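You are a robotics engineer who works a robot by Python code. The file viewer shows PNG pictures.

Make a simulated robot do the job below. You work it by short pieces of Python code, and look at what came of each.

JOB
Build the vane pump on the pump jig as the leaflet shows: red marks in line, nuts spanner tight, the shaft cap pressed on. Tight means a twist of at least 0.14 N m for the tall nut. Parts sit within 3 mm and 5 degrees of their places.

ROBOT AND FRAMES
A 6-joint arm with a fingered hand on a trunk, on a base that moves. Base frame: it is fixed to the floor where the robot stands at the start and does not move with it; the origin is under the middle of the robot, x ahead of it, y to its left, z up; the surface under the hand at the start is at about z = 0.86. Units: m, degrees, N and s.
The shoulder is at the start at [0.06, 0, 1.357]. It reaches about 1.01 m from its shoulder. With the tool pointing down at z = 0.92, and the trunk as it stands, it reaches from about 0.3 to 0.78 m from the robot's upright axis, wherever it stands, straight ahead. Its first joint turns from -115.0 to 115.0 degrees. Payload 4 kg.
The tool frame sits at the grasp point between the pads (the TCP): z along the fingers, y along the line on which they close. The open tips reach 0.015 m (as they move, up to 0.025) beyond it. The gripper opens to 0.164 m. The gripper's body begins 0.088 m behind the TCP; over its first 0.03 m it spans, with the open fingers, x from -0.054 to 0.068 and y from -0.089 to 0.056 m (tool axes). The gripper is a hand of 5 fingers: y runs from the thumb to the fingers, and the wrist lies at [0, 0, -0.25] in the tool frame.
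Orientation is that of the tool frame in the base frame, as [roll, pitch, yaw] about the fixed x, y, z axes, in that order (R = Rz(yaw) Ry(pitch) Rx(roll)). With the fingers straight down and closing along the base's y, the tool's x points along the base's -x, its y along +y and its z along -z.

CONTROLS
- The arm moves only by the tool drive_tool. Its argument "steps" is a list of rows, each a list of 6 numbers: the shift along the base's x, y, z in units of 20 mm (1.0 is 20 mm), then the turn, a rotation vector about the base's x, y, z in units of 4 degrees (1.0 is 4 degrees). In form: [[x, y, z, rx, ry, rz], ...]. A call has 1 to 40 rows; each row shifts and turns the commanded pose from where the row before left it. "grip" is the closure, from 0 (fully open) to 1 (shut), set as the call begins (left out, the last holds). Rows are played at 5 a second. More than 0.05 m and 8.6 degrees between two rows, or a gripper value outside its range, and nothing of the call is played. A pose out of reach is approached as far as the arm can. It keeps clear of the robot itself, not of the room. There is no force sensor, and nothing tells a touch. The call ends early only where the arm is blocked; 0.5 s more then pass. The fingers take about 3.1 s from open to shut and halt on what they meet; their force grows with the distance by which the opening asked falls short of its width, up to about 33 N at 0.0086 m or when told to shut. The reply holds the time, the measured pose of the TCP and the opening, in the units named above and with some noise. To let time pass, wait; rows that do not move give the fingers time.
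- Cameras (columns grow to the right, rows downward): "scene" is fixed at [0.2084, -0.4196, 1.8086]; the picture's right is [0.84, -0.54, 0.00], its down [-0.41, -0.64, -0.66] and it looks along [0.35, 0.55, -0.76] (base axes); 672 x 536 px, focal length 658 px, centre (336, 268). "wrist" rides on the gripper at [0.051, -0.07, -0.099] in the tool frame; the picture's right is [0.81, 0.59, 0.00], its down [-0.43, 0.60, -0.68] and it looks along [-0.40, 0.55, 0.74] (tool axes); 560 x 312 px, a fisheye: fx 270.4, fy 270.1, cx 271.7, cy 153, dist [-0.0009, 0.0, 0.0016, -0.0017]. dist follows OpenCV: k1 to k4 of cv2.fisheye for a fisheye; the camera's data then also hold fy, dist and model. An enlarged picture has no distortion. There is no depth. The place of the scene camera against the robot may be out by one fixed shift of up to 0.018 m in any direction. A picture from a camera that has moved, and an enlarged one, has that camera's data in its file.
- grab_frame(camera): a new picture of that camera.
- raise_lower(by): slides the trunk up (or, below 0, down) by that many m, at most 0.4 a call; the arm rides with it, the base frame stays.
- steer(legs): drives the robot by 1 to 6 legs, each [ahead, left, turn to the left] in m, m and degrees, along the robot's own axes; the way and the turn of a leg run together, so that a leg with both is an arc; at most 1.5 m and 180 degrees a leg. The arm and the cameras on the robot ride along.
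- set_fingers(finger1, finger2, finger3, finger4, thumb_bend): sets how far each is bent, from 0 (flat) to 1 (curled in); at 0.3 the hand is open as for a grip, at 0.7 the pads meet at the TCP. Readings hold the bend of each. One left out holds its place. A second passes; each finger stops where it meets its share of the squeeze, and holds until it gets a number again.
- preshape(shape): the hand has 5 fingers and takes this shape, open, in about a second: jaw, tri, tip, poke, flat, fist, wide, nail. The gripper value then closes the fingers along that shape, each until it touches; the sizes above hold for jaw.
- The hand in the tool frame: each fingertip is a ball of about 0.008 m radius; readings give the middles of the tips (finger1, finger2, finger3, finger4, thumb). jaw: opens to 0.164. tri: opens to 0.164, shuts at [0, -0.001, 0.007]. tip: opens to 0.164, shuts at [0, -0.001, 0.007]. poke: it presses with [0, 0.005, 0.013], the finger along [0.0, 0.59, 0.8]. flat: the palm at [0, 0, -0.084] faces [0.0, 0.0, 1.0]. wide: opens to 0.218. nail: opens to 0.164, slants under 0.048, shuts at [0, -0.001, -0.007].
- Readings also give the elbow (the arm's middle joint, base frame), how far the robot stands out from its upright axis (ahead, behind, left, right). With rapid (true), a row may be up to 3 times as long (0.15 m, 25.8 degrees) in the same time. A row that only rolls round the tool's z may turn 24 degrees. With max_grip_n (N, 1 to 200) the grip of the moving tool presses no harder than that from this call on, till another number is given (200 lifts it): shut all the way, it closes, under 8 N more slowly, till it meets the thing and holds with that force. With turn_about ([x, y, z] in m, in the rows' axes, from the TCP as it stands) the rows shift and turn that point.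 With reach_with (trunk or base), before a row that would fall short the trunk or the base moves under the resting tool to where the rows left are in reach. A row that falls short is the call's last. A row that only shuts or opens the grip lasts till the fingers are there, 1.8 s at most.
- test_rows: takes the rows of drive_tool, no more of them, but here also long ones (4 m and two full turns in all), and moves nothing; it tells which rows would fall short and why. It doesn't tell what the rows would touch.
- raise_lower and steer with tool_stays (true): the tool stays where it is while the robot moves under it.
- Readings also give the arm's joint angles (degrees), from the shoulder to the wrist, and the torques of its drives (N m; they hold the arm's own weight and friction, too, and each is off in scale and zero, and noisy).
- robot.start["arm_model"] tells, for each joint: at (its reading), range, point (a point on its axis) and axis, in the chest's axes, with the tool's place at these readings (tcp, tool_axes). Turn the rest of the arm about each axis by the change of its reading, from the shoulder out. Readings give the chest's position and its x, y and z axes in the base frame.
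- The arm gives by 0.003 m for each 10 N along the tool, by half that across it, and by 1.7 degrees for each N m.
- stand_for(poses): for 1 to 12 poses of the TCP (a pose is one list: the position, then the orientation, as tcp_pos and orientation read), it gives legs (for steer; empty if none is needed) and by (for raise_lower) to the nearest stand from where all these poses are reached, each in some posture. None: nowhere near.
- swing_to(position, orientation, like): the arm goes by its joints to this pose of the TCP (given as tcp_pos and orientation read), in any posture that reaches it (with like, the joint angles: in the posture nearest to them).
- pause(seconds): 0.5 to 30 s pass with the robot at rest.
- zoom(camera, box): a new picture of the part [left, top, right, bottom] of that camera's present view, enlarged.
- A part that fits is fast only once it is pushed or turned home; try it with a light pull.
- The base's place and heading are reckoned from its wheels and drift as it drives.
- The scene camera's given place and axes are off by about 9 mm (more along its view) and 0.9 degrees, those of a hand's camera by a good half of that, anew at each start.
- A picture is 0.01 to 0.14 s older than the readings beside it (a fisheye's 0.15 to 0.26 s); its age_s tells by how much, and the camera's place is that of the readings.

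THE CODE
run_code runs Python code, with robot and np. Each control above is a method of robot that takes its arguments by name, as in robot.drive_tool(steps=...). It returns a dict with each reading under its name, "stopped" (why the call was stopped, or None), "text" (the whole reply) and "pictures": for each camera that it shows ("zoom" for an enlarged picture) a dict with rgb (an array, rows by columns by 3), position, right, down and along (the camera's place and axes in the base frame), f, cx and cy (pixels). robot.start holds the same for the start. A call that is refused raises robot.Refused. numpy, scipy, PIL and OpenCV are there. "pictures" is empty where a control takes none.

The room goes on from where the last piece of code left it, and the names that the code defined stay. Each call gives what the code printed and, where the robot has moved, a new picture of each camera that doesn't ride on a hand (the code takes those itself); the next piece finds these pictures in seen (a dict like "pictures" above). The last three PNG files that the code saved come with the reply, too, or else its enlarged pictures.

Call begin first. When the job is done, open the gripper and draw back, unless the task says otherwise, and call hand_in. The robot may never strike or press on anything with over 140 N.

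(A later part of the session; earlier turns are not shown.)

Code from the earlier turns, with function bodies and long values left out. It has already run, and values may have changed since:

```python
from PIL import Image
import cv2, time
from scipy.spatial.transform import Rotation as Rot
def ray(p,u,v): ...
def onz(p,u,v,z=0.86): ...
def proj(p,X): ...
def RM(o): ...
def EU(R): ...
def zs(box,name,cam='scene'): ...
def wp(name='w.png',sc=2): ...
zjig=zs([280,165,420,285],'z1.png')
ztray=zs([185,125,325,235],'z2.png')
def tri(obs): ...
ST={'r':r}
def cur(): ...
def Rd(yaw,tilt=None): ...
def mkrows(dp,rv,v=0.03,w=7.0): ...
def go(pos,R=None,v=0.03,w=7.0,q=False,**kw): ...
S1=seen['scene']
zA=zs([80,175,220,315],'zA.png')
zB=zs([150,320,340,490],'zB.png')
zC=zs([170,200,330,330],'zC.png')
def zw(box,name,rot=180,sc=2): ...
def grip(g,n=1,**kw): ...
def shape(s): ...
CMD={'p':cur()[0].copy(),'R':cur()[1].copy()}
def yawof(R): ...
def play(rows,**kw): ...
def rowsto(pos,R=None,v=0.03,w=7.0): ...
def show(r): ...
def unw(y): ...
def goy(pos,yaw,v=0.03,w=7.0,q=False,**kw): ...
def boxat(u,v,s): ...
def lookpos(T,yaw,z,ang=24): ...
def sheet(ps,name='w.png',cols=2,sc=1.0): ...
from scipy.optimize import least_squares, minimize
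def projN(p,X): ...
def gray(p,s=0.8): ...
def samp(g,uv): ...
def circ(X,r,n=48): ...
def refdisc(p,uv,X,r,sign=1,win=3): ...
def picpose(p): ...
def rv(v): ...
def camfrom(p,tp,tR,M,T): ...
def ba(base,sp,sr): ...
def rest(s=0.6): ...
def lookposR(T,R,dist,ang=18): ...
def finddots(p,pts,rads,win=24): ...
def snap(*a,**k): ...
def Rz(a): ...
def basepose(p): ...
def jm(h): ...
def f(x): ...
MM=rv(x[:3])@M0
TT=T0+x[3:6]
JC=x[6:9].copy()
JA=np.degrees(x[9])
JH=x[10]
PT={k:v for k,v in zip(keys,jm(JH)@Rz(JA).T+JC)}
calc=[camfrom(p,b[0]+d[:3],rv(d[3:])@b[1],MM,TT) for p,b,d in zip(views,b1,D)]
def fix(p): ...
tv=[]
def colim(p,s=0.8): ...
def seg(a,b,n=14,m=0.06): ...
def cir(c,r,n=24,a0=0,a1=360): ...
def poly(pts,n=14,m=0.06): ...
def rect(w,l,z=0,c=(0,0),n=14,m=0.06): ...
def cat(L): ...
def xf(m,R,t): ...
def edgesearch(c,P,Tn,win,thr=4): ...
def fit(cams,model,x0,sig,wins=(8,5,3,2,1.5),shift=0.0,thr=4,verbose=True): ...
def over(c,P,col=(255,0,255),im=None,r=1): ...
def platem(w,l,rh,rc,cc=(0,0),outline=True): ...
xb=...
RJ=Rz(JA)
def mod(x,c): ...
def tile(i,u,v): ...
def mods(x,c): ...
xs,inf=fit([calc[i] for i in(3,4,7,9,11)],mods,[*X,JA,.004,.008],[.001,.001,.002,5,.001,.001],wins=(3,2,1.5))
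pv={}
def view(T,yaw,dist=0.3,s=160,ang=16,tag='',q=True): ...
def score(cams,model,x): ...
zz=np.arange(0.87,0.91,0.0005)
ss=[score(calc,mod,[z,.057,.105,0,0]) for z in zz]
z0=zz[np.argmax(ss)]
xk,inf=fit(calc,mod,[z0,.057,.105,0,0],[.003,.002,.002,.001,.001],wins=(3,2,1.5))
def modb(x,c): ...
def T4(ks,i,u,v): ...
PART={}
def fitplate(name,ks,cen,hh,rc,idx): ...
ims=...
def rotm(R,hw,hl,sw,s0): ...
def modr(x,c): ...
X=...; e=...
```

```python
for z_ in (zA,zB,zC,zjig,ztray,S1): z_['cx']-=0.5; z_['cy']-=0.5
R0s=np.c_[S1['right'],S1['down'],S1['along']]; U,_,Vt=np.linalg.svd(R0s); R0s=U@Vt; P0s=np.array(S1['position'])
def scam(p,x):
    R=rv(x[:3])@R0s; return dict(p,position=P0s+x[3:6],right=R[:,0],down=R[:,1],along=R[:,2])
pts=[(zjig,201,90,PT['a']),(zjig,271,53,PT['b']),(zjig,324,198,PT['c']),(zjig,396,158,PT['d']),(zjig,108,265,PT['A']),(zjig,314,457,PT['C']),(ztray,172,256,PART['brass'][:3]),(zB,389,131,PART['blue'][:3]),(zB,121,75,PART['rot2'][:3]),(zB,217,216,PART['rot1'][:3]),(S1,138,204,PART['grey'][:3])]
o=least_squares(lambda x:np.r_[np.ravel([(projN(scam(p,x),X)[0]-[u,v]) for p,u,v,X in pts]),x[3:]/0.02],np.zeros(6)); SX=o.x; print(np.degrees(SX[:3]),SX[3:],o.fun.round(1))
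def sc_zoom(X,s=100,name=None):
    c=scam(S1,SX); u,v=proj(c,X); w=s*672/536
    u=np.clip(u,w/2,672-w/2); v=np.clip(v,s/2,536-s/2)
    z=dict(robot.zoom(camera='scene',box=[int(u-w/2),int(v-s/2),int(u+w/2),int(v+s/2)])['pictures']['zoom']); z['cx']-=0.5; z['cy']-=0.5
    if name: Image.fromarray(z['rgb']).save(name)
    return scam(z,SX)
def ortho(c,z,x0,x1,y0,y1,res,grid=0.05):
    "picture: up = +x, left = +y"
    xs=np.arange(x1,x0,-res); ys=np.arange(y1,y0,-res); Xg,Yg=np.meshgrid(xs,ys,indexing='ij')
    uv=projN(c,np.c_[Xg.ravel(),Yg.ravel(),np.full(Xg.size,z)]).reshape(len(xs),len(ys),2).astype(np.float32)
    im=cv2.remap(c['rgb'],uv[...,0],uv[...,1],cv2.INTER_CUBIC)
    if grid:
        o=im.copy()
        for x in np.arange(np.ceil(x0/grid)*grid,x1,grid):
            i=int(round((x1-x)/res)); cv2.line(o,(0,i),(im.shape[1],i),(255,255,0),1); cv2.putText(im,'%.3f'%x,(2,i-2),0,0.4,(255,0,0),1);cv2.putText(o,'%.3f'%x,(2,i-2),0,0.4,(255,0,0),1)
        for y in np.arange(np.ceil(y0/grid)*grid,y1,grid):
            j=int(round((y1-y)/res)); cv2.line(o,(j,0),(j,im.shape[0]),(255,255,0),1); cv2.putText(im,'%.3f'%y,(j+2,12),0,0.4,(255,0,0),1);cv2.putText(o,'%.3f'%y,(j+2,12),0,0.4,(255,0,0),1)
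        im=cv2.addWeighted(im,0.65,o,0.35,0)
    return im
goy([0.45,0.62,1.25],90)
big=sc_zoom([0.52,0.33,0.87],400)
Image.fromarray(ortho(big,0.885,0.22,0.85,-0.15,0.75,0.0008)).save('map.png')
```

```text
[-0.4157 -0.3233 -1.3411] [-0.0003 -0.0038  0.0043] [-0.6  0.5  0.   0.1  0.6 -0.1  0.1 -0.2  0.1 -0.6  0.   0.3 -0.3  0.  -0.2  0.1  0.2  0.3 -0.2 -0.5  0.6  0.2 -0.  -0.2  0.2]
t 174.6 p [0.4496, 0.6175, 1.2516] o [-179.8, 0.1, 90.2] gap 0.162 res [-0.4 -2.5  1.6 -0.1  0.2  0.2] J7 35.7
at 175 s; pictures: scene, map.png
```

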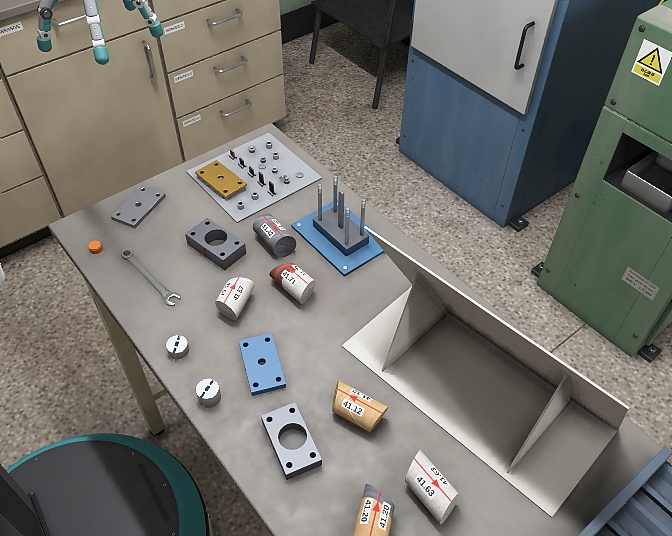

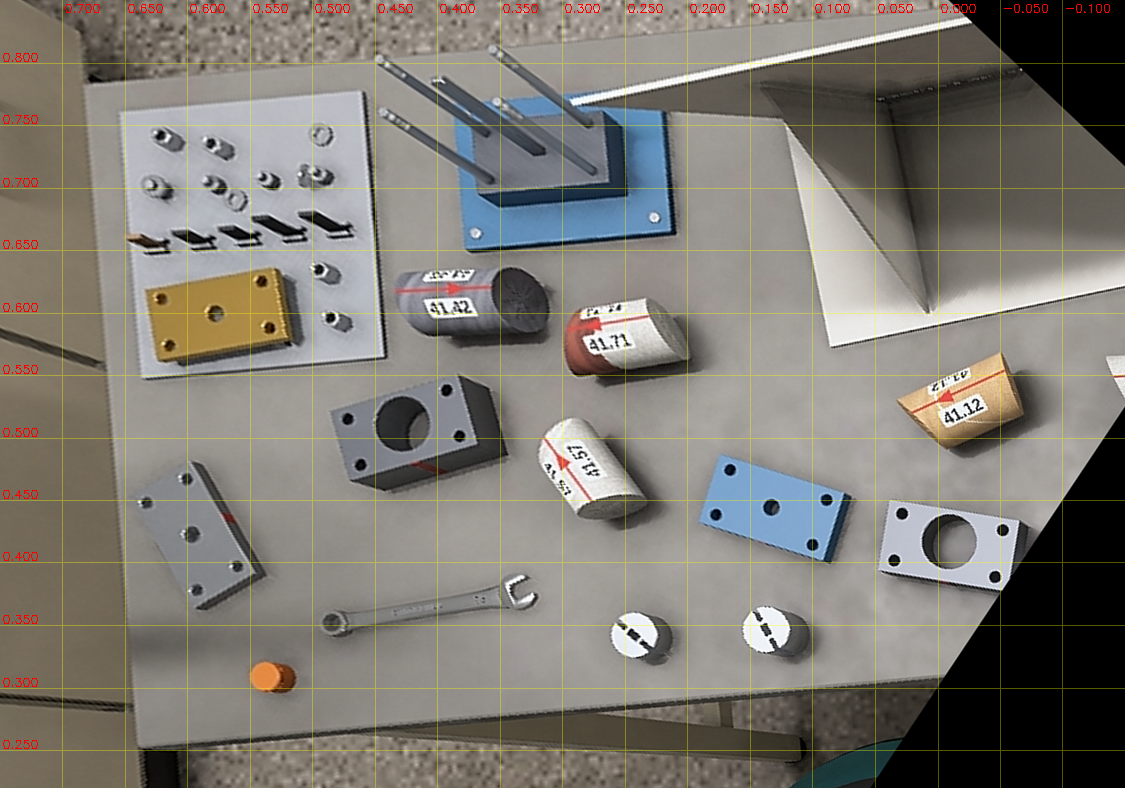

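```python
def TV(i,u,v): return (tv[i],u-560*(i%2),v-560*(i//2))
for n,o in dict(v1=[(0,62,283),(3,1061,850),(2,230,990)],v2=[(0,141,282),(3,984,840),(2,250,939)],v3=[(0,220,271),(3,906,818),(2,272,876)],v4=[(0,299,269),(3,827,806),(2,297,810)],v5=[(0,377,268),(3,746,794),(2,327,735)],
  n1=[(0,33,96),(2,105,934),(3,996,948)],n2=[(0,72,192),(2,177,944),(3,1011,890)],n3=[(0,258,382),(1,683,280),(2,415,885),(3,911,635)],n4=[(0,329,395),(1,705,351),(2,473,822),(3,813,586)],
  w1=[(0,351,337),(1,779,343),(2,411,776),(3,775,687)],w2=[(0,245,311),(1,753,235),(2,338,862),(3,899,730)],w3=[(0,132,333),(1,660,118),(2,318,959),(3,1041,726)],w4=[(0,124,381),(1,578,119),(2,364,984),(3,1100,642)],
  tc1=[(0,81,424),(2,390,1031)],tc2=[(0,400,420),(1,703,411)],tc3=[(1,1067,295),(3,700,941)],tc4=[(2,53,946),(3,1026,980)]).items():
    X,e=tri([TV(*q) for q in o]); PT[n]=X; print(n,X,e)
sheet([ortho(tv[0],0.878,0.55,0.77,0.45,0.66,0.0004,0.02),ortho(tv[3],0.878,0.55,0.77,0.45,0.66,0.0004,0.02)])
```

```text
v1 [0.6738 0.4971 0.8932] [0.0004, 0.0004, 0.0006]
v2 [0.6705 0.5345 0.8932] [0.0005, 0.0006, 0.001]
v3 [0.6679 0.5704 0.8841] [0.0002, 0.0001, 0.0002]
v4 [0.6646 0.6078 0.8836] [0.0003, 0.0001, 0.0003]
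v5 [0.6617 0.6448 0.8839] [0.0006, 0.0004, 0.0008]
n1 [0.5991 0.494  0.8754] [0.0005, 0.0004, 0.0008]
n2 [0.6379 0.503  0.8758] [0.0002, 0.0003, 0.0004]
n3 [0.7401 0.5908 0.8759] [0.0004, 0.0001, 0.0004, 0.0003]
n4 [0.7473 0.6324 0.8756] [0.0008, 0.0008, 0.0004, 0.0004]
w1 [0.7077 0.64   0.8744] [0.0009, 0.0004, 0.0006, 0.0004]
w2 [0.7002 0.5824 0.8667] [0.0006, 0.0004, 0.0003, 0.0003]
w3 [0.7177 0.5214 0.8689] [0.0011, 0.0005, 0.0009, 0.0004]
w4 [0.7538 0.5121 0.8653] [0.001, 0.0005, 0.0008, 0.0007]
tc1 [0.79   0.4818 0.8644] [0.0007, 0.0007]
tc2 [0.7732 0.68   0.8634] [0.0004, 0.0004]
tc3 [0.5561 0.6601 0.8653] [0.0003, 0.0003]
tc4 [0.5726 0.462  0.8636] [0.0006, 0.0006]
at 175 s; pictures: w.png
```

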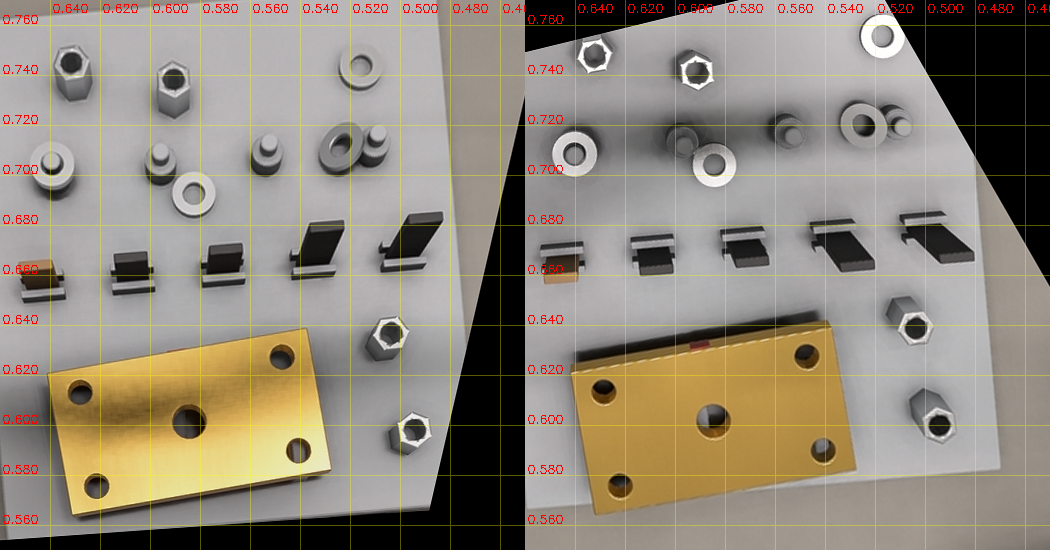

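```python
def g4(gap): return 1-gap/0.1641
def tipsW():
    r=ST['r']; return np.array(r['fingertips'])@CMD['R'].T+CMD['p']
def setgap(gap,**kw):
    r=grip(g4(gap),**kw); return r
x=PART['brass']; yaw=x[3]+90; R=Rd(yaw)
gp=x[:3]+R@np.array([0,0.0039,0]); gp[2]=0.8833
goy([gp[0],gp[1],1.0],yaw)
setgap(0.076)
goy(gp+[0,0,0.035],yaw,v=0.02); rest()
c=fix(snap(boxat(272,140,290)))
def modp(dims): return lambda x,c: xf(platem(*dims[:4],dims[4:6]),Rz(x[3]),x[:3])
xx,inf=fit([c],modp(x[4:10]),x[:4],[.002,.002,.001,1])
print(ST['r']['fingertips'])
sheet([over(c,np.vstack([modp(x[4:10])(xx,c)[0],tipsW()])),sc_zoom(gp,110)['rgb']])
```

```text
t 177.2 p [0.6053, 0.5826, 1.001] o [-179.8, -0.1, 100.0] gap 0.162 res [-0.7 -2.9  1.   0.1  0.2  0.2] J7 14.1 
t 181.1 p [0.6066, 0.5829, 0.917] o [-179.8, -0.1, 100.0] gap 0.0765 res [ 0.6 -2.6 -1.3  0.1  0.2  0.2] J7 14.2 
fit [0.6018 0.5858 0.8795 9.7797] n 175/188 med 0.39 inl 0.79
[[0.1131, -0.0372, -0.0116], [0.0269, 0.0373, 0.0076], [-0.0273, 0.0361, 0.0067], [-0.1107, -0.0363, -0.0091], [0.0002, -0.0461, 0.0063]]
at 182 s; pictures: scene, w.png
```

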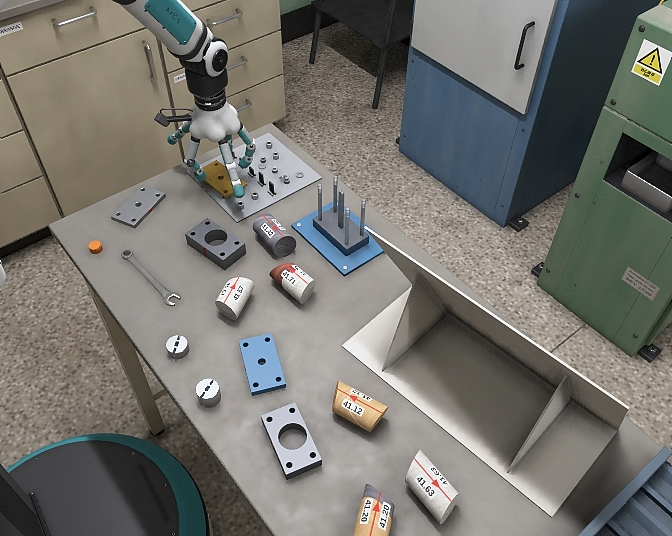

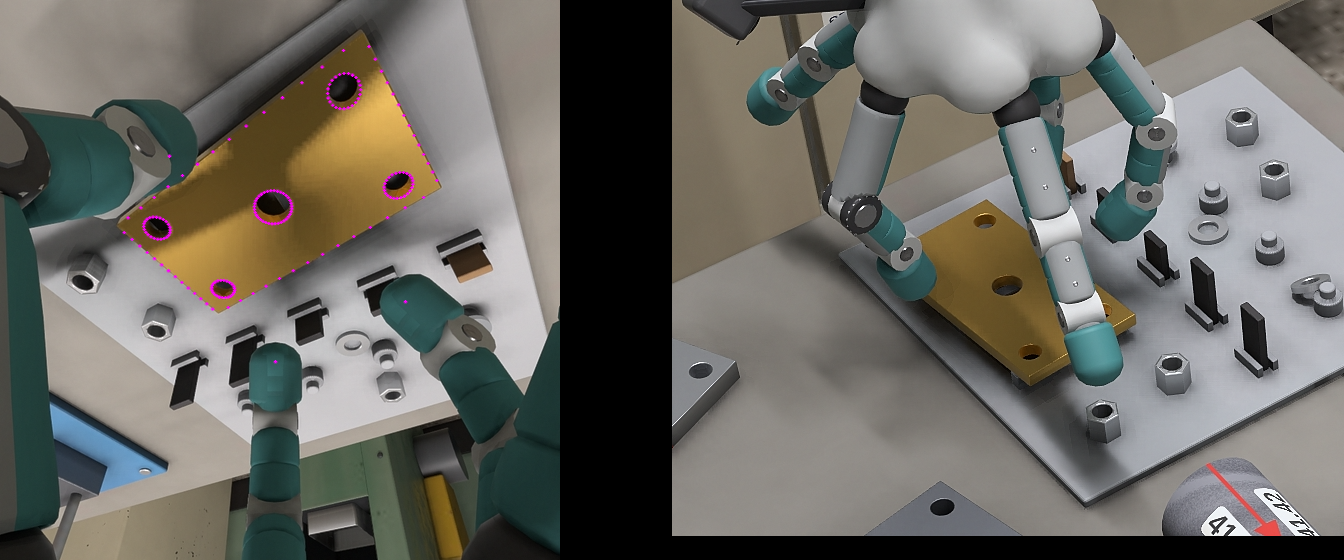

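```python
def fix(p,w=0.8):
    tp,tR=picpose(p); return camfrom(p,tp*w+p['cp']*(1-w),tR,MM,TT)
def mv(d,v=0.02,q=False,rot=None,w=5,**kw):
    r=play(mkrows(d,np.zeros(3) if rot is None else rot,v,w),**kw)
    if not q: show(r)
    return r
mv([-0.0003,0.0022,-0.035],v=0.008); rest()
s1=sc_zoom(gp,80)
r=grip(1.0,n=8,max_grip_n=15); print(r['finger_gap'],r['fingertips'],r['joint torques'])
r=rest(1.0); print(r['finger_gap'],r['fingertips'])
mv([0,0,0.04],v=0.008); r=rest(); print(r['finger_gap'],r['fingertips'],r['joint torques'])
c=fix(snap(boxat(272,140,300)))
sheet([c,s1,sc_zoom(gp+[0,0,0.03],80)],cols=3)
```

```text
t 183.0 p [0.6046, 0.586, 0.8829] o [-179.8, -0.1, 99.9] gap 0.0765 res [-1.1 -1.7 -0.4  0.1  0.2  0.1] J7 14.4 
0.0597 [[0.0893, -0.0288, 0.0055], [0.0202, 0.0303, 0.0071], [-0.021, 0.0298, 0.0063], [-0.092, -0.0285, 0.0044], [-0.0003, -0.0375, 0.0062]] [0.38, -23.59, 0.43, -6.85, 0.45, 0.11, 0.23]
0.0597 [[0.0893, -0.0288, 0.0055], [0.0224, 0.0303, 0.0062], [-0.021, 0.0298, 0.0063], [-0.0889, -0.0289, 0.0045], [-0.0003, -0.0375, 0.0062]]
t 189.2 p [0.6036, 0.5868, 0.9236] o [-179.9, -0.1, 99.9] gap 0.06 res [-2.1 -0.9  0.3  0.1  0.1  0.1] J7 14.5 
0.0606 [[0.0893, -0.0288, 0.0055], [0.022, 0.0289, 0.0056], [-0.0213, 0.0286, 0.0066], [-0.0889, -0.0289, 0.0045], [-0.0001, -0.0396, 0.0069]] [0.55, -24.83, 0.31, -8.08, 0.37, -0.05, 0.25]
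at 190 s; pictures: scene
```

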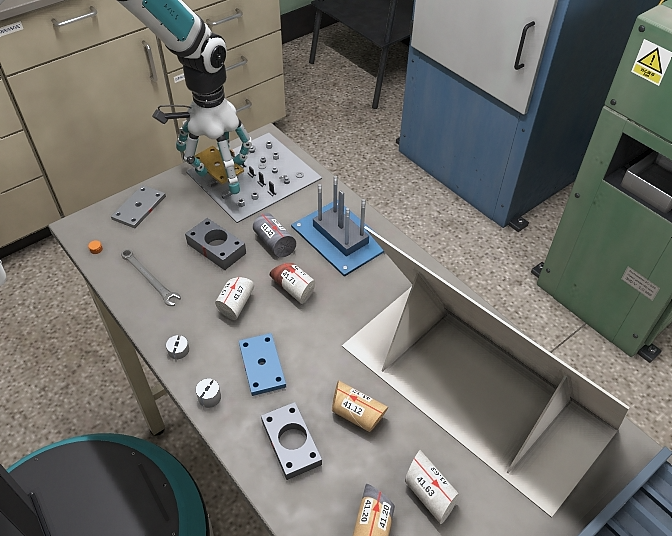

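View /workdir/runs/start0/w.png

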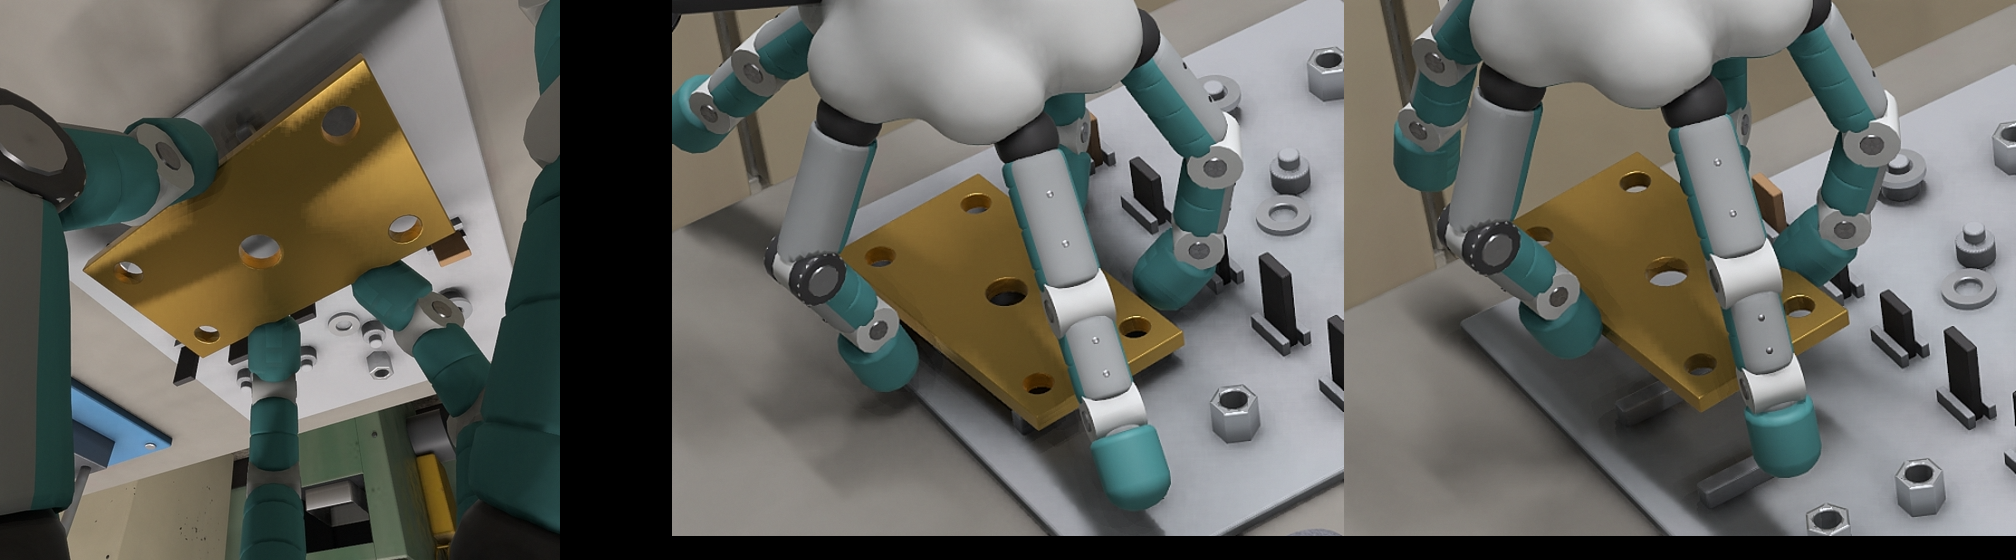

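```python
R90=Rd(90)
def camH(p): return camfrom(p,np.zeros(3),R90,MM,TT)
def handmask(c):
    im=cv2.GaussianBlur(c['rgb'],(0,0),1).astype(float); R_,G_,B_=im[...,0],im[...,1],im[...,2]
    m=((G_>1.35*R_+2)&(B_>1.25*R_+2)&(B_<1.13*G_+1)).astype(np.uint8)
    return cv2.dilate(cv2.morphologyEx(m,cv2.MORPH_OPEN,np.ones((5,5))),np.ones((7,7))).astype(np.float32)
_snap2=snap
def snap(*a,**k):
    p=_snap2(*a,**k); p['hand']=handmask(p); return p
def pose6(x): return Rz(x[3])@rv(np.radians([x[4],x[5],0])),np.array(x[:3])
def occl(o,P,boxes):
    "True where the segment o->P crosses a box (R,t,half sizes)"
    hid=np.zeros(len(P),bool)
    for R,t,h in boxes:
        a=(o-t)@R; d=(P-o)@R; d=np.where(abs(d)<1e-9,1e-9,d); t1=(-np.array(h)-a)/d; t2=(np.array(h)-a)/d
        lo=np.minimum(t1,t2).max(1); hi=np.maximum(t1,t2).min(1); hid|=(lo<hi)&(lo<1-0.0015/np.linalg.norm(d,axis=1))&(hi>0)
    return hid
STACK={'z':0.8899,'top':None}
STUD=[np.array([sx*.019,sy*.041,0]) for sx in(1,-1) for sy in(1,-1)]
def jigmodel():
    z=STACK['z']-JC[2]
    L=[cir(X,0.0041,20) for X in jm(JH)[:4]]+rect(.1192,.168,0.8679-JC[2],(0.0001,-0.0005),n=20,m=0.08)
    if STACK.get('studs',True): L+=[cir(X,0.0031,20) for X in STUD]
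    if STACK.get('shaft',True): L+=rect(.0025,.0073,0.0015,n=4,m=0.15)
    if STACK['top'] is None: L+=rect(.0564,.1046,z,n=14)
    return xf(cat(L),RJ,JC)
def jigboxes():
    z=STACK['z']; B=[(RJ,np.array([JC[0],JC[1],(z+0.868)/2]),(.029,.053,(z-0.868)/2))]
    B+=[(RJ,JC+RJ@s-[0,0,0.051],(.0045,.0045,0.05)) for s in STUD]+[(RJ,JC-[0,0,0.05],(.0035,.0055,0.05))]
    return B
def camj(c,x):
    R=rv(np.radians(x[3:6])); piv=JC
    return dict(c,position=piv+R@(c['position']-piv)+x[:3],right=R@c['right'],down=R@c['down'],along=R@c['along'])
def locjig(p,held=None,sp=0.0012,sr=0.12,wins=(8,5,3,2,1.5),verbose=True,c0=None):
    "camera pose in the jig-fixed world; held: list of boxes in the hand frame"
    c=fix(p) if c0 is None else c0; B=jigboxes()
    RH,pH=handpose(c)
    for R,t,h in (held or []): B.append((RH@R,pH+RH@t,np.array(h)+0.002))
    P,Tn=jigmodel(); v=~occl(c['position'],P,B); P,Tn=P[v],Tn[v]
    def mod(x,cc):
        R=rv(np.radians(x[3:6])); return (P-pH-x[:3])@R+pH,Tn@R
    x,inf=fit([c],mod,np.zeros(6),[sp]*3+[sr]*3,wins=wins,verbose=False)
    R=rv(np.radians(x[3:6])); c2=dict(c,position=pH+x[:3]+R@(c['position']-pH),right=R@c['right'],down=R@c['down'],along=R@c['along'])
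    if verbose: print('jig d(mm)',(x[:3]*1000).round(2),'deg',x[3:].round(2),'n %d/%d med %.2f inl %.2f'%(inf['n'],inf['tot'],inf['med'],inf['inl']),'sd',(inf['sd'][:3]*1000).round(2))
    c2['vis']=P; return c2
def handpose(c):
    Rc=np.c_[c['right'],c['down'],c['along']]; Rt=Rc@MM.T; return Rt@R90.T,c['position']-Rt@TT
def inhand(p,m,x0,sig=(.003,.003,.003,3,3,3),wins=(10,8,5,3,2,1.5),thr=3):
    x,inf=fit([camH(p)],lambda x,c:xf(m,*pose6(x)),x0,sig,wins=wins,thr=thr,verbose=False)
    print('in hand mm',(x[:3]*1000).round(2),'deg',x[3:].round(2),'n %d/%d med %.2f inl %.2f'%(inf['n'],inf['tot'],inf['med'],inf['inl']),'sd',(inf['sd'][:3]*1000).round(2),inf['sd'][3:].round(2))
    return x
def worldpose(c,x):
    RH,pH=handpose(c); R,t=pose6(x); return RH@R,pH+RH@t
def reljig(R,t):
    d=RJ.T@(t-JC); a=np.degrees(Rot.from_matrix(RJ.T@R).as_rotvec()); return d,a
mbrass=platem(.0571,.1053,.005,.0069)
mv([0,0,0.09],v=0.02,q=True)
goy([JC[0]+0.0045,JC[1],1.02],JA+90,v=0.02); rest()
p=snap(boxat(272,140,290))
xh=inhand(p,mbrass,[-0.0045,0,-0.0045,0,0,0])
def pbox(x,th,w=.057,l=.105):
    R,t=pose6(x); return [(R,t-R@[0,0,th/2],(w/2,l/2,th/2))]
c=locjig(p,pbox(xh,.005)); R,t=worldpose(c,xh); print(reljig(R,t))
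sheet([over(c,np.vstack([c['vis'],xf(mbrass,R,t)[0]])),sc_zoom(JC,110)['rgb']])
```

```text
t 194.8 p [0.7302, 0.311, 1.0205] o [180.0, 0.2, 95.0] gap 0.06 res [ 0.1 -3.3  0.5 -0.2 -0.   0.2] J7 -6.8 
in hand mm [-6.09 -0.5  -3.92] deg [ 0.26  0.42 -0.56] n 161/188 med 0.27 inl 0.78 sd [0.04 0.02 0.06] [0.04 0.07 0.09]
jig d(mm) [-0.14 -0.1   1.16] deg [-0.13  0.08 -0.16] n 77/134 med 0.23 inl 0.70 sd [0.28 0.24 0.13]
(array([-0.0023, -0.0038,  0.0359]), array([-0.0276, -0.554 ,  0.2149]))
at 195 s; pictures: scene, w.png
```

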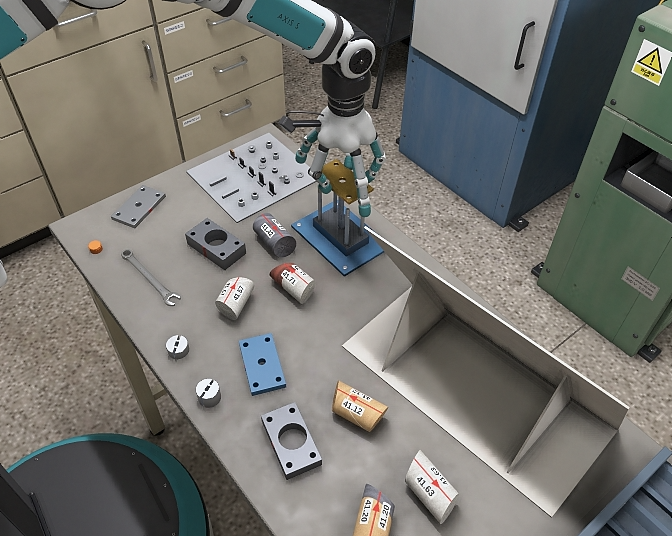

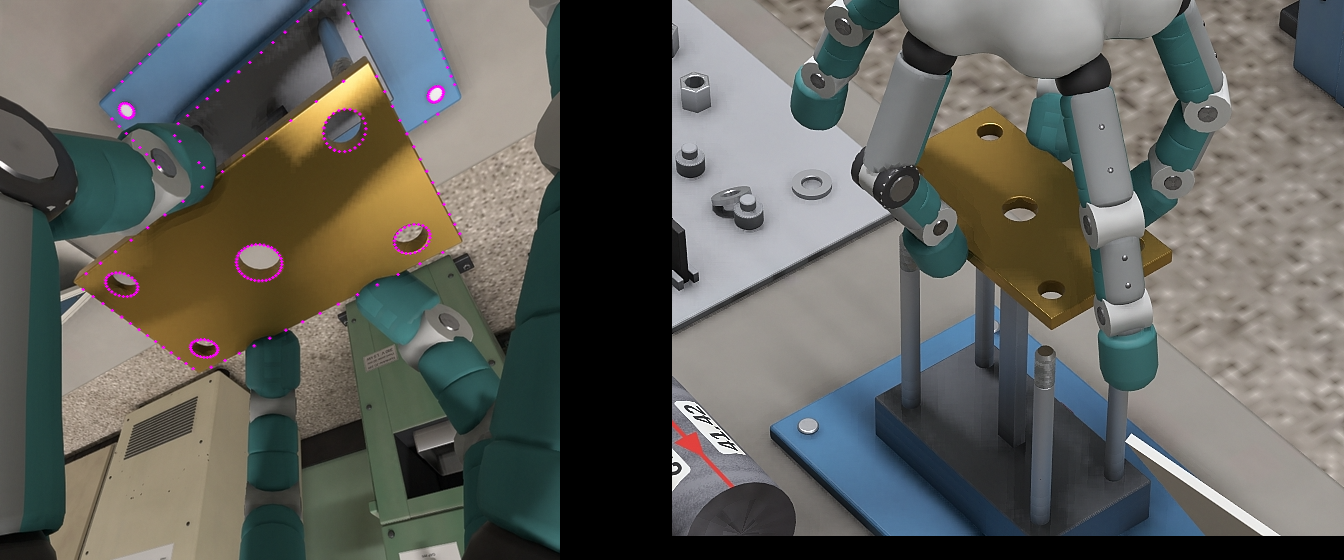

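```python
def correct(R,t,target,Rt=None,v=0.01,rot=True,gain=1.0):
    "move so that the held part (world pose R,t) comes to target (jig frame, from the stud tops)"
    Rt=RJ if Rt is None else Rt
    dR=Rt@R.T if rot else np.eye(3); goal=JC+RJ@np.array(target); pH=CMD['p']
    pHtrue=LASTH[1]; new=goal+dR@(pHtrue-t)
    return mv((new-pHtrue)*gain,v=v,rot=np.degrees(Rot.from_matrix(dR).as_rotvec()),q=True)
def meas(m,xh,th,box=None,w=.057,l=.105,hwins=(4,3,2,1.5),**k):
    global LASTH
    rest(); p=snap(box or boxat(272,140,290))
    xh=inhand(p,m,xh,sig=(.002,.002,.002,2,2,2),wins=hwins); c=locjig(p,pbox(xh,th,w,l),**k); R,t=worldpose(c,xh); LASTH=handpose(c)
    d,a=reljig(R,t); print('  REL mm',(d*1000).round(2),'deg',a.round(2),' hand-CMD',((LASTH[1]-CMD['p'])*1000).round(1),'tq',ST['r']['joint torques'][1:6:2])
    return xh,c,R,t
LASTH=handpose(c)
correct(R,t,[0,0,0.011]); xh,c,R,t=meas(mbrass,xh,.005)
correct(R,t,[0,0,0.009]); xh,c,R,t=meas(mbrass,xh,.005)
def both(c,P,X,s=80): sheet([over(c,np.vstack([c.get('vis',np.zeros((0,3))),P]),r=0.7),(lambda z:over(z,P,r=0.7))(sc_zoom(X,s))])
both(c,xf(mbrass,R,t)[0],JC)
```

```text
in hand mm [-6.15 -0.54 -3.92] deg [ 0.33  0.48 -0.42] n 165/188 med 0.36 inl 0.70 sd [0.04 0.02 0.06] [0.04 0.07 0.09]
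jig d(mm) [ 0.25 -0.99 -0.87] deg [-0.04  0.11 -0.18] n 77/130 med 0.22 inl 0.81 sd [0.19 0.22 0.12]
  REL mm [0.68 0.25 9.8 ] deg [0.38 0.05 0.28]  hand-CMD [ 0.2 -2.6 -0.5] tq [-27.01, -9.9, -0.04]
in hand mm [-6.14 -0.53 -3.9 ] deg [ 0.33  0.53 -0.45] n 167/188 med 0.33 inl 0.71 sd [0.04 0.02 0.06] [0.04 0.07 0.09]
jig d(mm) [ 0.69 -1.6   0.2 ] deg [-0.06  0.08 -0.24] n 68/130 med 0.18 inl 0.75 sd [0.21 0.24 0.12]
  REL mm [-0.83 -0.33  9.78] deg [ 0.46 -0.07 -0.18]  hand-CMD [-0.6 -3.1  0.3] tq [-26.77, -10.27, -0.04]
at 198 s; pictures: scene, w.png
```

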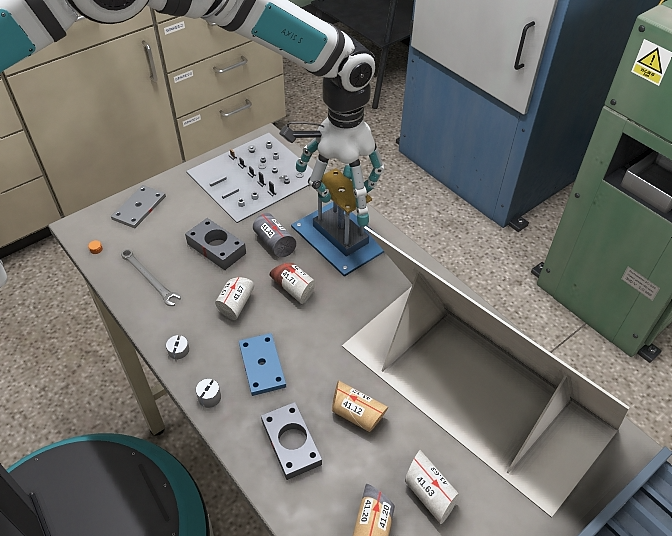

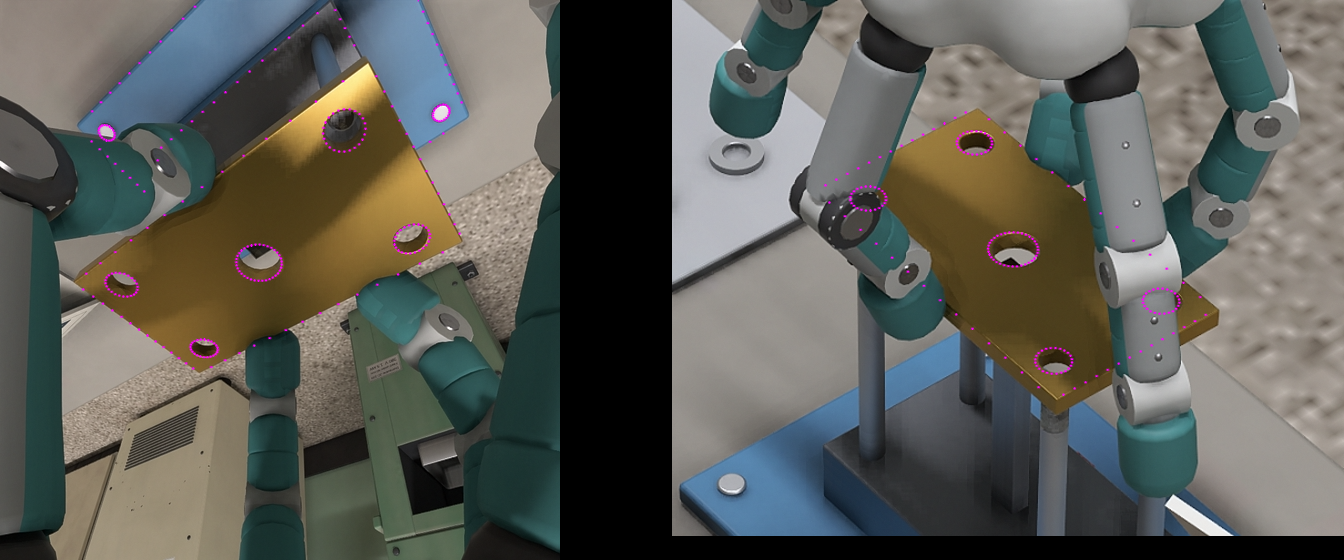

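```python
mv([0.0005,0.0003,0],q=True)
mv([0,0,-0.016],v=0.002); xh,c,R,t=meas(mbrass,xh,.005)
both(c,xf(mbrass,R,t)[0],JC)
```

```text
t 200.3 p [0.7309, 0.3159, 0.9788] o [-179.5, 0.0, 94.5] gap 0.0595 res [-1.1 -2.4  0.5  0.4  0.   0.2] J7 -6.0 
in hand mm [-6.08 -0.56 -4.06] deg [0.31 1.14 0.06] n 155/188 med 0.27 inl 0.70 sd [0.04 0.02 0.07] [0.04 0.08 0.09]
jig d(mm) [ 0.12 -1.63 -0.1 ] deg [-0.    0.18 -0.14] n 142/225 med 0.41 inl 0.71 sd [0.04 0.03 0.06]
  REL mm [-0.18  0.79 -6.63] deg [ 1.05  0.55 -0.18]  hand-CMD [-0.6 -2.2 -0. ] tq [-27.34, -10.06, -0.05]
at 201 s; pictures: scene, w.png
```

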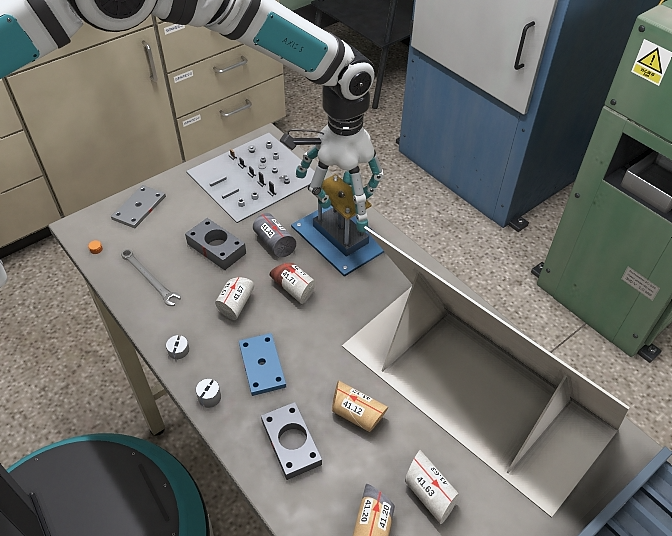

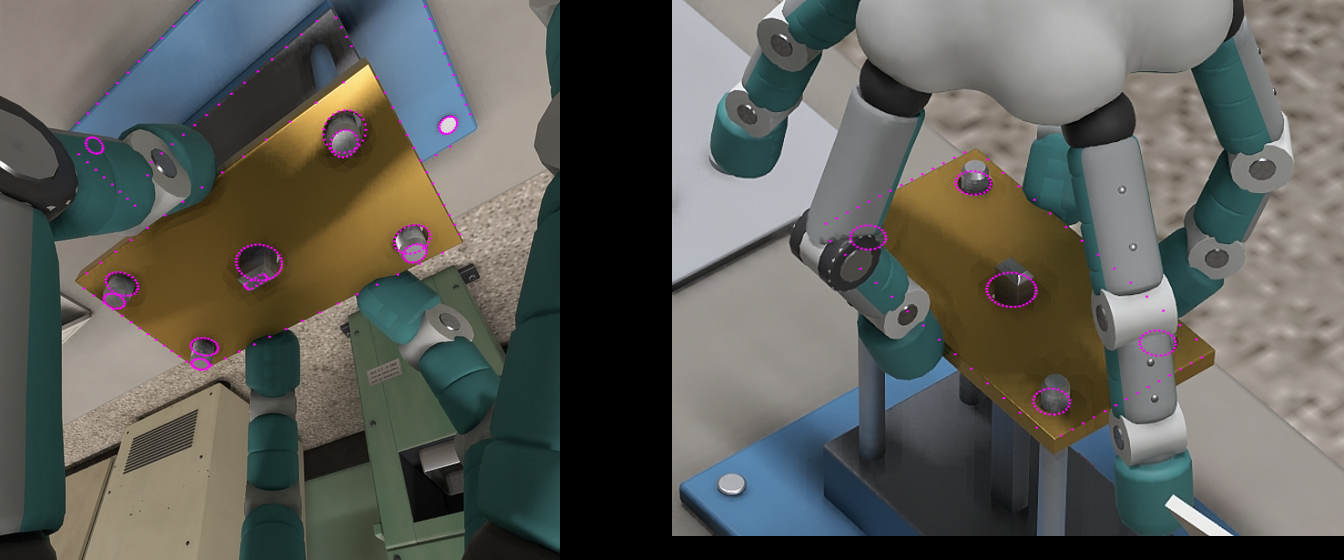

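```python
mv([0,-0.0004,-0.025],v=0.004); xh,c,R,t=meas(mbrass,xh,.005)
d,a=reljig(R,t); mv([-d[0]*0.7,-d[1]*0.7,-0.03],v=0.004); xh,c,R,t=meas(mbrass,xh,.005)
both(c,xf(mbrass,R,t)[0],JC-[0,0,0.02])
```

```text
t 202.6 p [0.732, 0.3154, 0.9528] o [-179.6, 0.0, 94.6] gap 0.0591 res [ 0.  -2.5 -0.5  0.4 -0.1  0.3] J7 -6.2 
in hand mm [-5.92 -0.3  -4.61] deg [0.36 0.11 0.29] n 138/188 med 0.20 inl 0.80 sd [0.04 0.02 0.06] [0.04 0.07 0.09]
jig d(mm) [ 0.33 -1.35  0.46] deg [-0.06 -0.15 -0.02] n 130/223 med 0.39 inl 0.75 sd [0.03 0.02 0.04]
  REL mm [  0.37  -0.44 -31.93] deg [0.03 0.71 0.02]  hand-CMD [-0.  -3.2  0.3] tq [-27.28, -9.97, -0.2]
t 205.2 p [0.7309, 0.3141, 0.9245] o [-179.6, 0.0, 94.6] gap 0.0594 res [-0.8 -4.1  1.2  0.4 -0.1  0.3] J7 -6.1 
in hand mm [-5.85 -0.34 -4.53] deg [0.27 0.86 0.02] n 133/188 med 0.19 inl 0.80 sd [0.04 0.03 0.07] [0.04 0.07 0.09]
jig d(mm) [-0.78 -1.18  0.13] deg [-0.09  0.04 -0.15] n 88/220 med 0.34 inl 0.80 sd [0.03 0.03 0.03]
  REL mm [ -0.26  -0.47 -61.85] deg [ 0.82  0.39 -0.12]  hand-CMD [-0.5 -3.5  0.3] tq [-27.39, -9.54, 0.03]
at 206 s; pictures: scene, w.png
```

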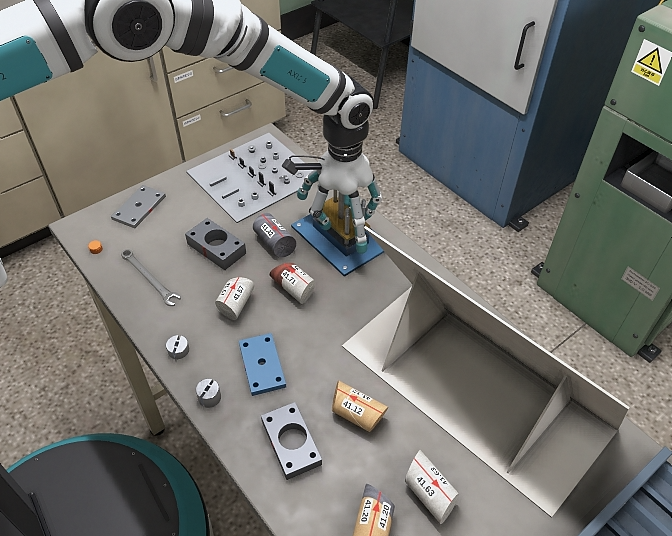

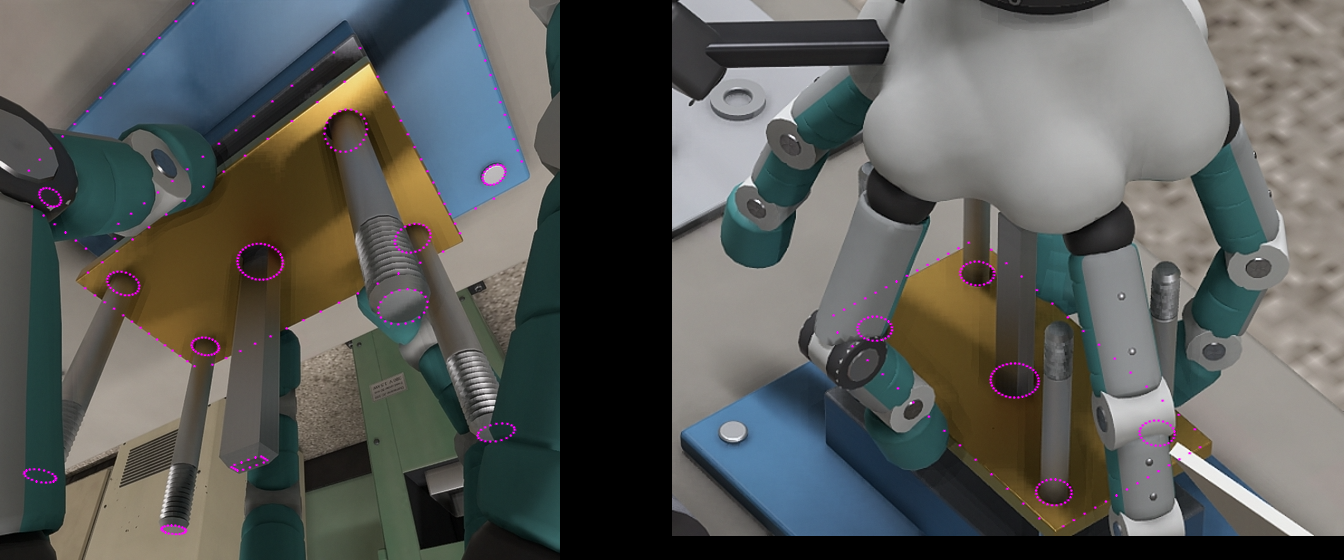

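```python
mv([0,0.0003,-0.009],v=0.003); print(rest()['joint torques'],ST['r']['fingertips'])
mv([0,0,-0.006],v=0.002); print(rest()['joint torques'],ST['r']['fingertips'])
s1=sc_zoom(JC-[0,0,0.03],80)
r=setgap(0.08); rest(); print(r['fingertips'])
mv([0,0,0.11],v=0.015); rest()
c=fix(snap(boxat(272,120,240)))
sheet([s1,sc_zoom(JC-[0,0,0.06],80),c],cols=3,sc=0.8)
```

```text
t 206.8 p [0.732, 0.3148, 0.9142] o [-179.6, 0.0, 94.5] gap 0.0594 res [ 0.3 -3.7 -0.1  0.4 -0.1  0.2] J7 -6.1 
[0.49, -27.65, 0.51, -9.68, 0.33, -0.02, 0.19] [[0.0893, -0.0288, 0.0055], [0.0217, 0.0297, 0.0067], [-0.0216, 0.0291, 0.0068], [-0.0889, -0.0289, 0.0045], [0.001, -0.0385, 0.0061]]
t 208.4 p [0.732, 0.3141, 0.9083] o [-179.5, 0.0, 94.5] gap 0.0594 res [ 0.3 -4.4  0.   0.4  0.   0.2] J7 -6.1 
[1.03, -27.49, 0.48, -10.43, 0.28, -0.09, 0.23] [[0.0893, -0.0288, 0.0055], [0.0217, 0.0297, 0.0067], [-0.0216, 0.0291, 0.0068], [-0.0889, -0.0289, 0.0045], [0.001, -0.0385, 0.0061]]
[[0.1094, -0.0363, -0.0074], [0.0281, 0.0388, 0.0071], [-0.0279, 0.0372, 0.0063], [-0.1098, -0.0355, -0.0084], [-0.0002, -0.0496, 0.006]]
t 212.9 p [0.7315, 0.3158, 1.0193] o [-179.6, 0.1, 94.5] gap 0.0806 res [-0.2 -2.7  1.   0.3 -0.1  0.2] J7 -6.0
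at 214 s; pictures: scene, w.png
```

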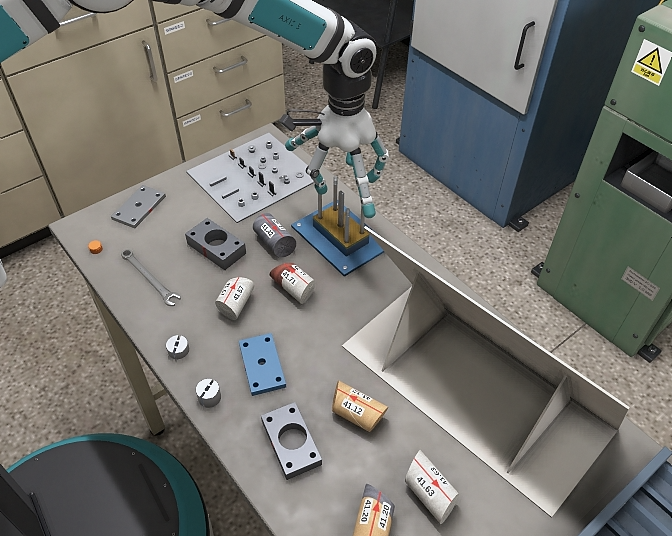

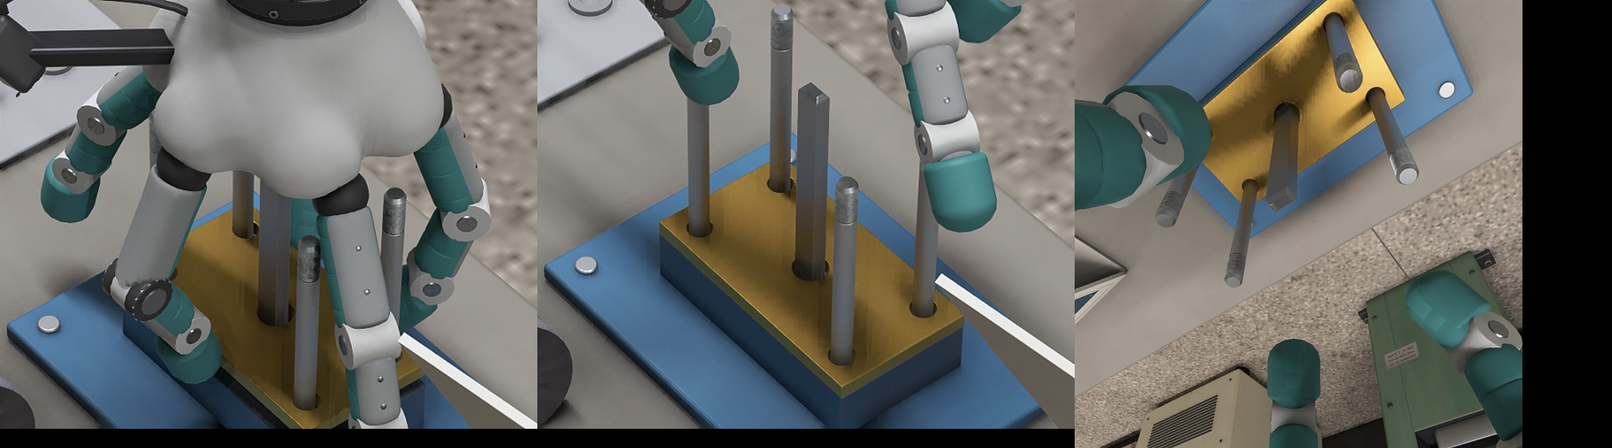

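```python
def modtop(m): return lambda x,c: xf(m,Rz(x[3]),x[:3])
c=locjig(snap(boxat(272,120,240)))
xx,inf=fit([c],modtop(mbrass),[JC[0],JC[1],0.8945,JA],[.001,.001,.002,1],wins=(4,3,2,1.5)); STACK['z']=0.8945; STACK['top']='brass'
def approach(x,yaw,m,off,zt,gap,h=0.04,box=250,zs=1.04,wins=(8,5,3,2,1.5)):
    "hover h over the grasp pose; off: part centre in hand frame (x,y); returns the shift to the grasp pose"
    RH=Rd(yaw)@R90.T; gp=np.array(x[:3])-RH@np.array([off[0],off[1],0]); gp[2]=zt
    if CMD['p'][2]<zs: mv([0,0,zs-CMD['p'][2]],q=True)
    goy([gp[0],gp[1],zs],yaw,q=True); setgap(gap)
    goy(gp+[0,0,h],yaw,v=0.02,q=True); rest()
    c=fix(snap(boxat(272,130,box)),1.0); xx,inf=fit([c],modtop(m),x[:4],[.002,.002,.0005,1.5],wins=wins)
    RHt,pH=handpose(c); g2=xx[:3]-RH@np.array([off[0],off[1],0]); g2[2]=zt+xx[2]-x[2]; d=g2-pH; print('shift',d*1000,'yaw err',xx[3]-x[3])
    sheet([over(c,np.vstack([modtop(m)(xx,c)[0],tipsW()]),r=0.7),sc_zoom(gp,110)['rgb']])
    return d,xx
mrot=rotm(.0176,.0064,.0103,.0047,.0076)
x=PART['rot1']; d,xx=approach(x,x[3]+90,mrot,(0,0),0.8895,0.055,box=200)
```

```text
jig d(mm) [-0.06 -1.2   0.73] deg [-0.15 -0.05 -0.03] n 169/272 med 0.37 inl 0.74 sd [0.04 0.04 0.06]
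fit [0.7254 0.314  0.8968 4.7977] n 116/188 med 0.16 inl 0.89
fit [  0.3456   0.1343   0.8909 -60.1628] n 57/68 med 0.22 inl 0.89
shift [ -0.3438   2.7421 -40.3023] yaw err 0.13595754615091948
at 222 s; pictures: scene, w.png
```

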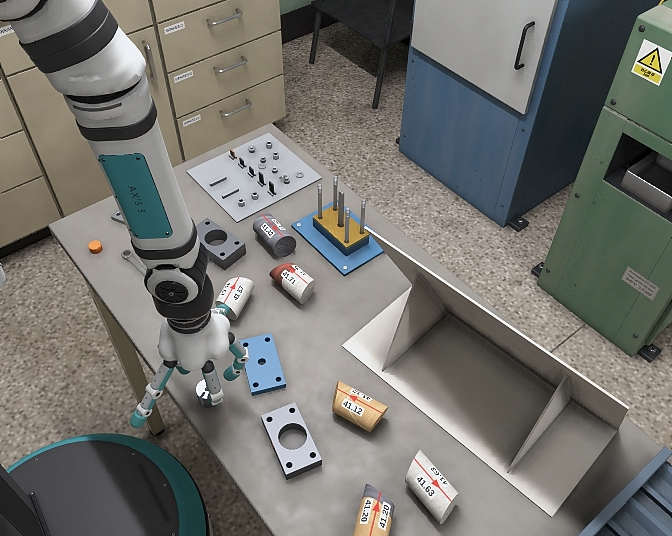

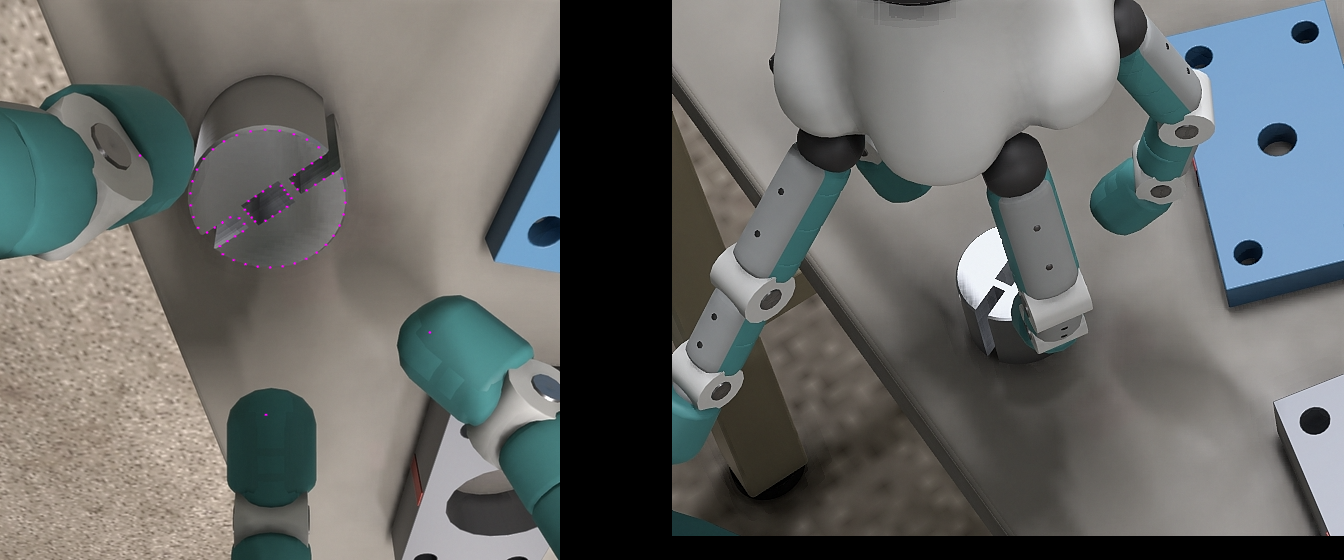

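```python
STACK['z']=0.896
mv(d,v=0.008); r=grip(1.0,n=6,max_grip_n=15); r=rest(0.8); print(r['finger_gap'],r['fingertips'])
mv([0,0,0.05],v=0.008); r=rest(); print(r['finger_gap'],r['fingertips'])
p=snap(boxat(272,130,170))
def rotfull(H):
    az=np.degrees(np.arctan2(*(R90@TT)[[1,0]]))
    return cat([mrot,cir((0,0,-H),.0175,14,az-60,az-58+0.01)][:1]+[cir((0,0,-H),.0175,12,105,200)])
xh=inhand(p,mrot,[0,0,0.0014,0,0,0])
sheet([over(camH(p),xf(rotfull(.028),*pose6(xh))[0],r=0.7),sc_zoom(CMD['p'],70)['rgb']])
```

```text
t 223.7 p [0.3449, 0.1333, 0.8893] o [-179.9, 0.1, 29.8] gap 0.0545 res [-0.4 -3.4  0.1  0.   0.1  0.1] J7 25.2 
0.0331 [[0.0992, -0.032, 0.0011], [0.0137, 0.0194, 0.0079], [-0.0147, 0.0194, 0.0053], [-0.0901, -0.0294, 0.0055], [-0.0007, -0.0224, 0.0063]]
t 229.3 p [0.3451, 0.1333, 0.9395] o [-179.9, 0.1, 29.8] gap 0.0331 res [-0.2 -3.4  0.3  0.   0.1  0.1] J7 25.2 
0.0331 [[0.0992, -0.032, 0.0011], [0.0137, 0.0194, 0.0079], [-0.0147, 0.0194, 0.0053], [-0.0901, -0.0294, 0.0055], [-0.0007, -0.0224, 0.0063]]
in hand mm [0.14 0.29 1.81] deg [ 0.41 -0.12  0.25] n 57/68 med 0.28 inl 0.86 sd [0.1  0.08 0.15] [0.17 0.22 0.19]
at 230 s; pictures: scene, w.png
```

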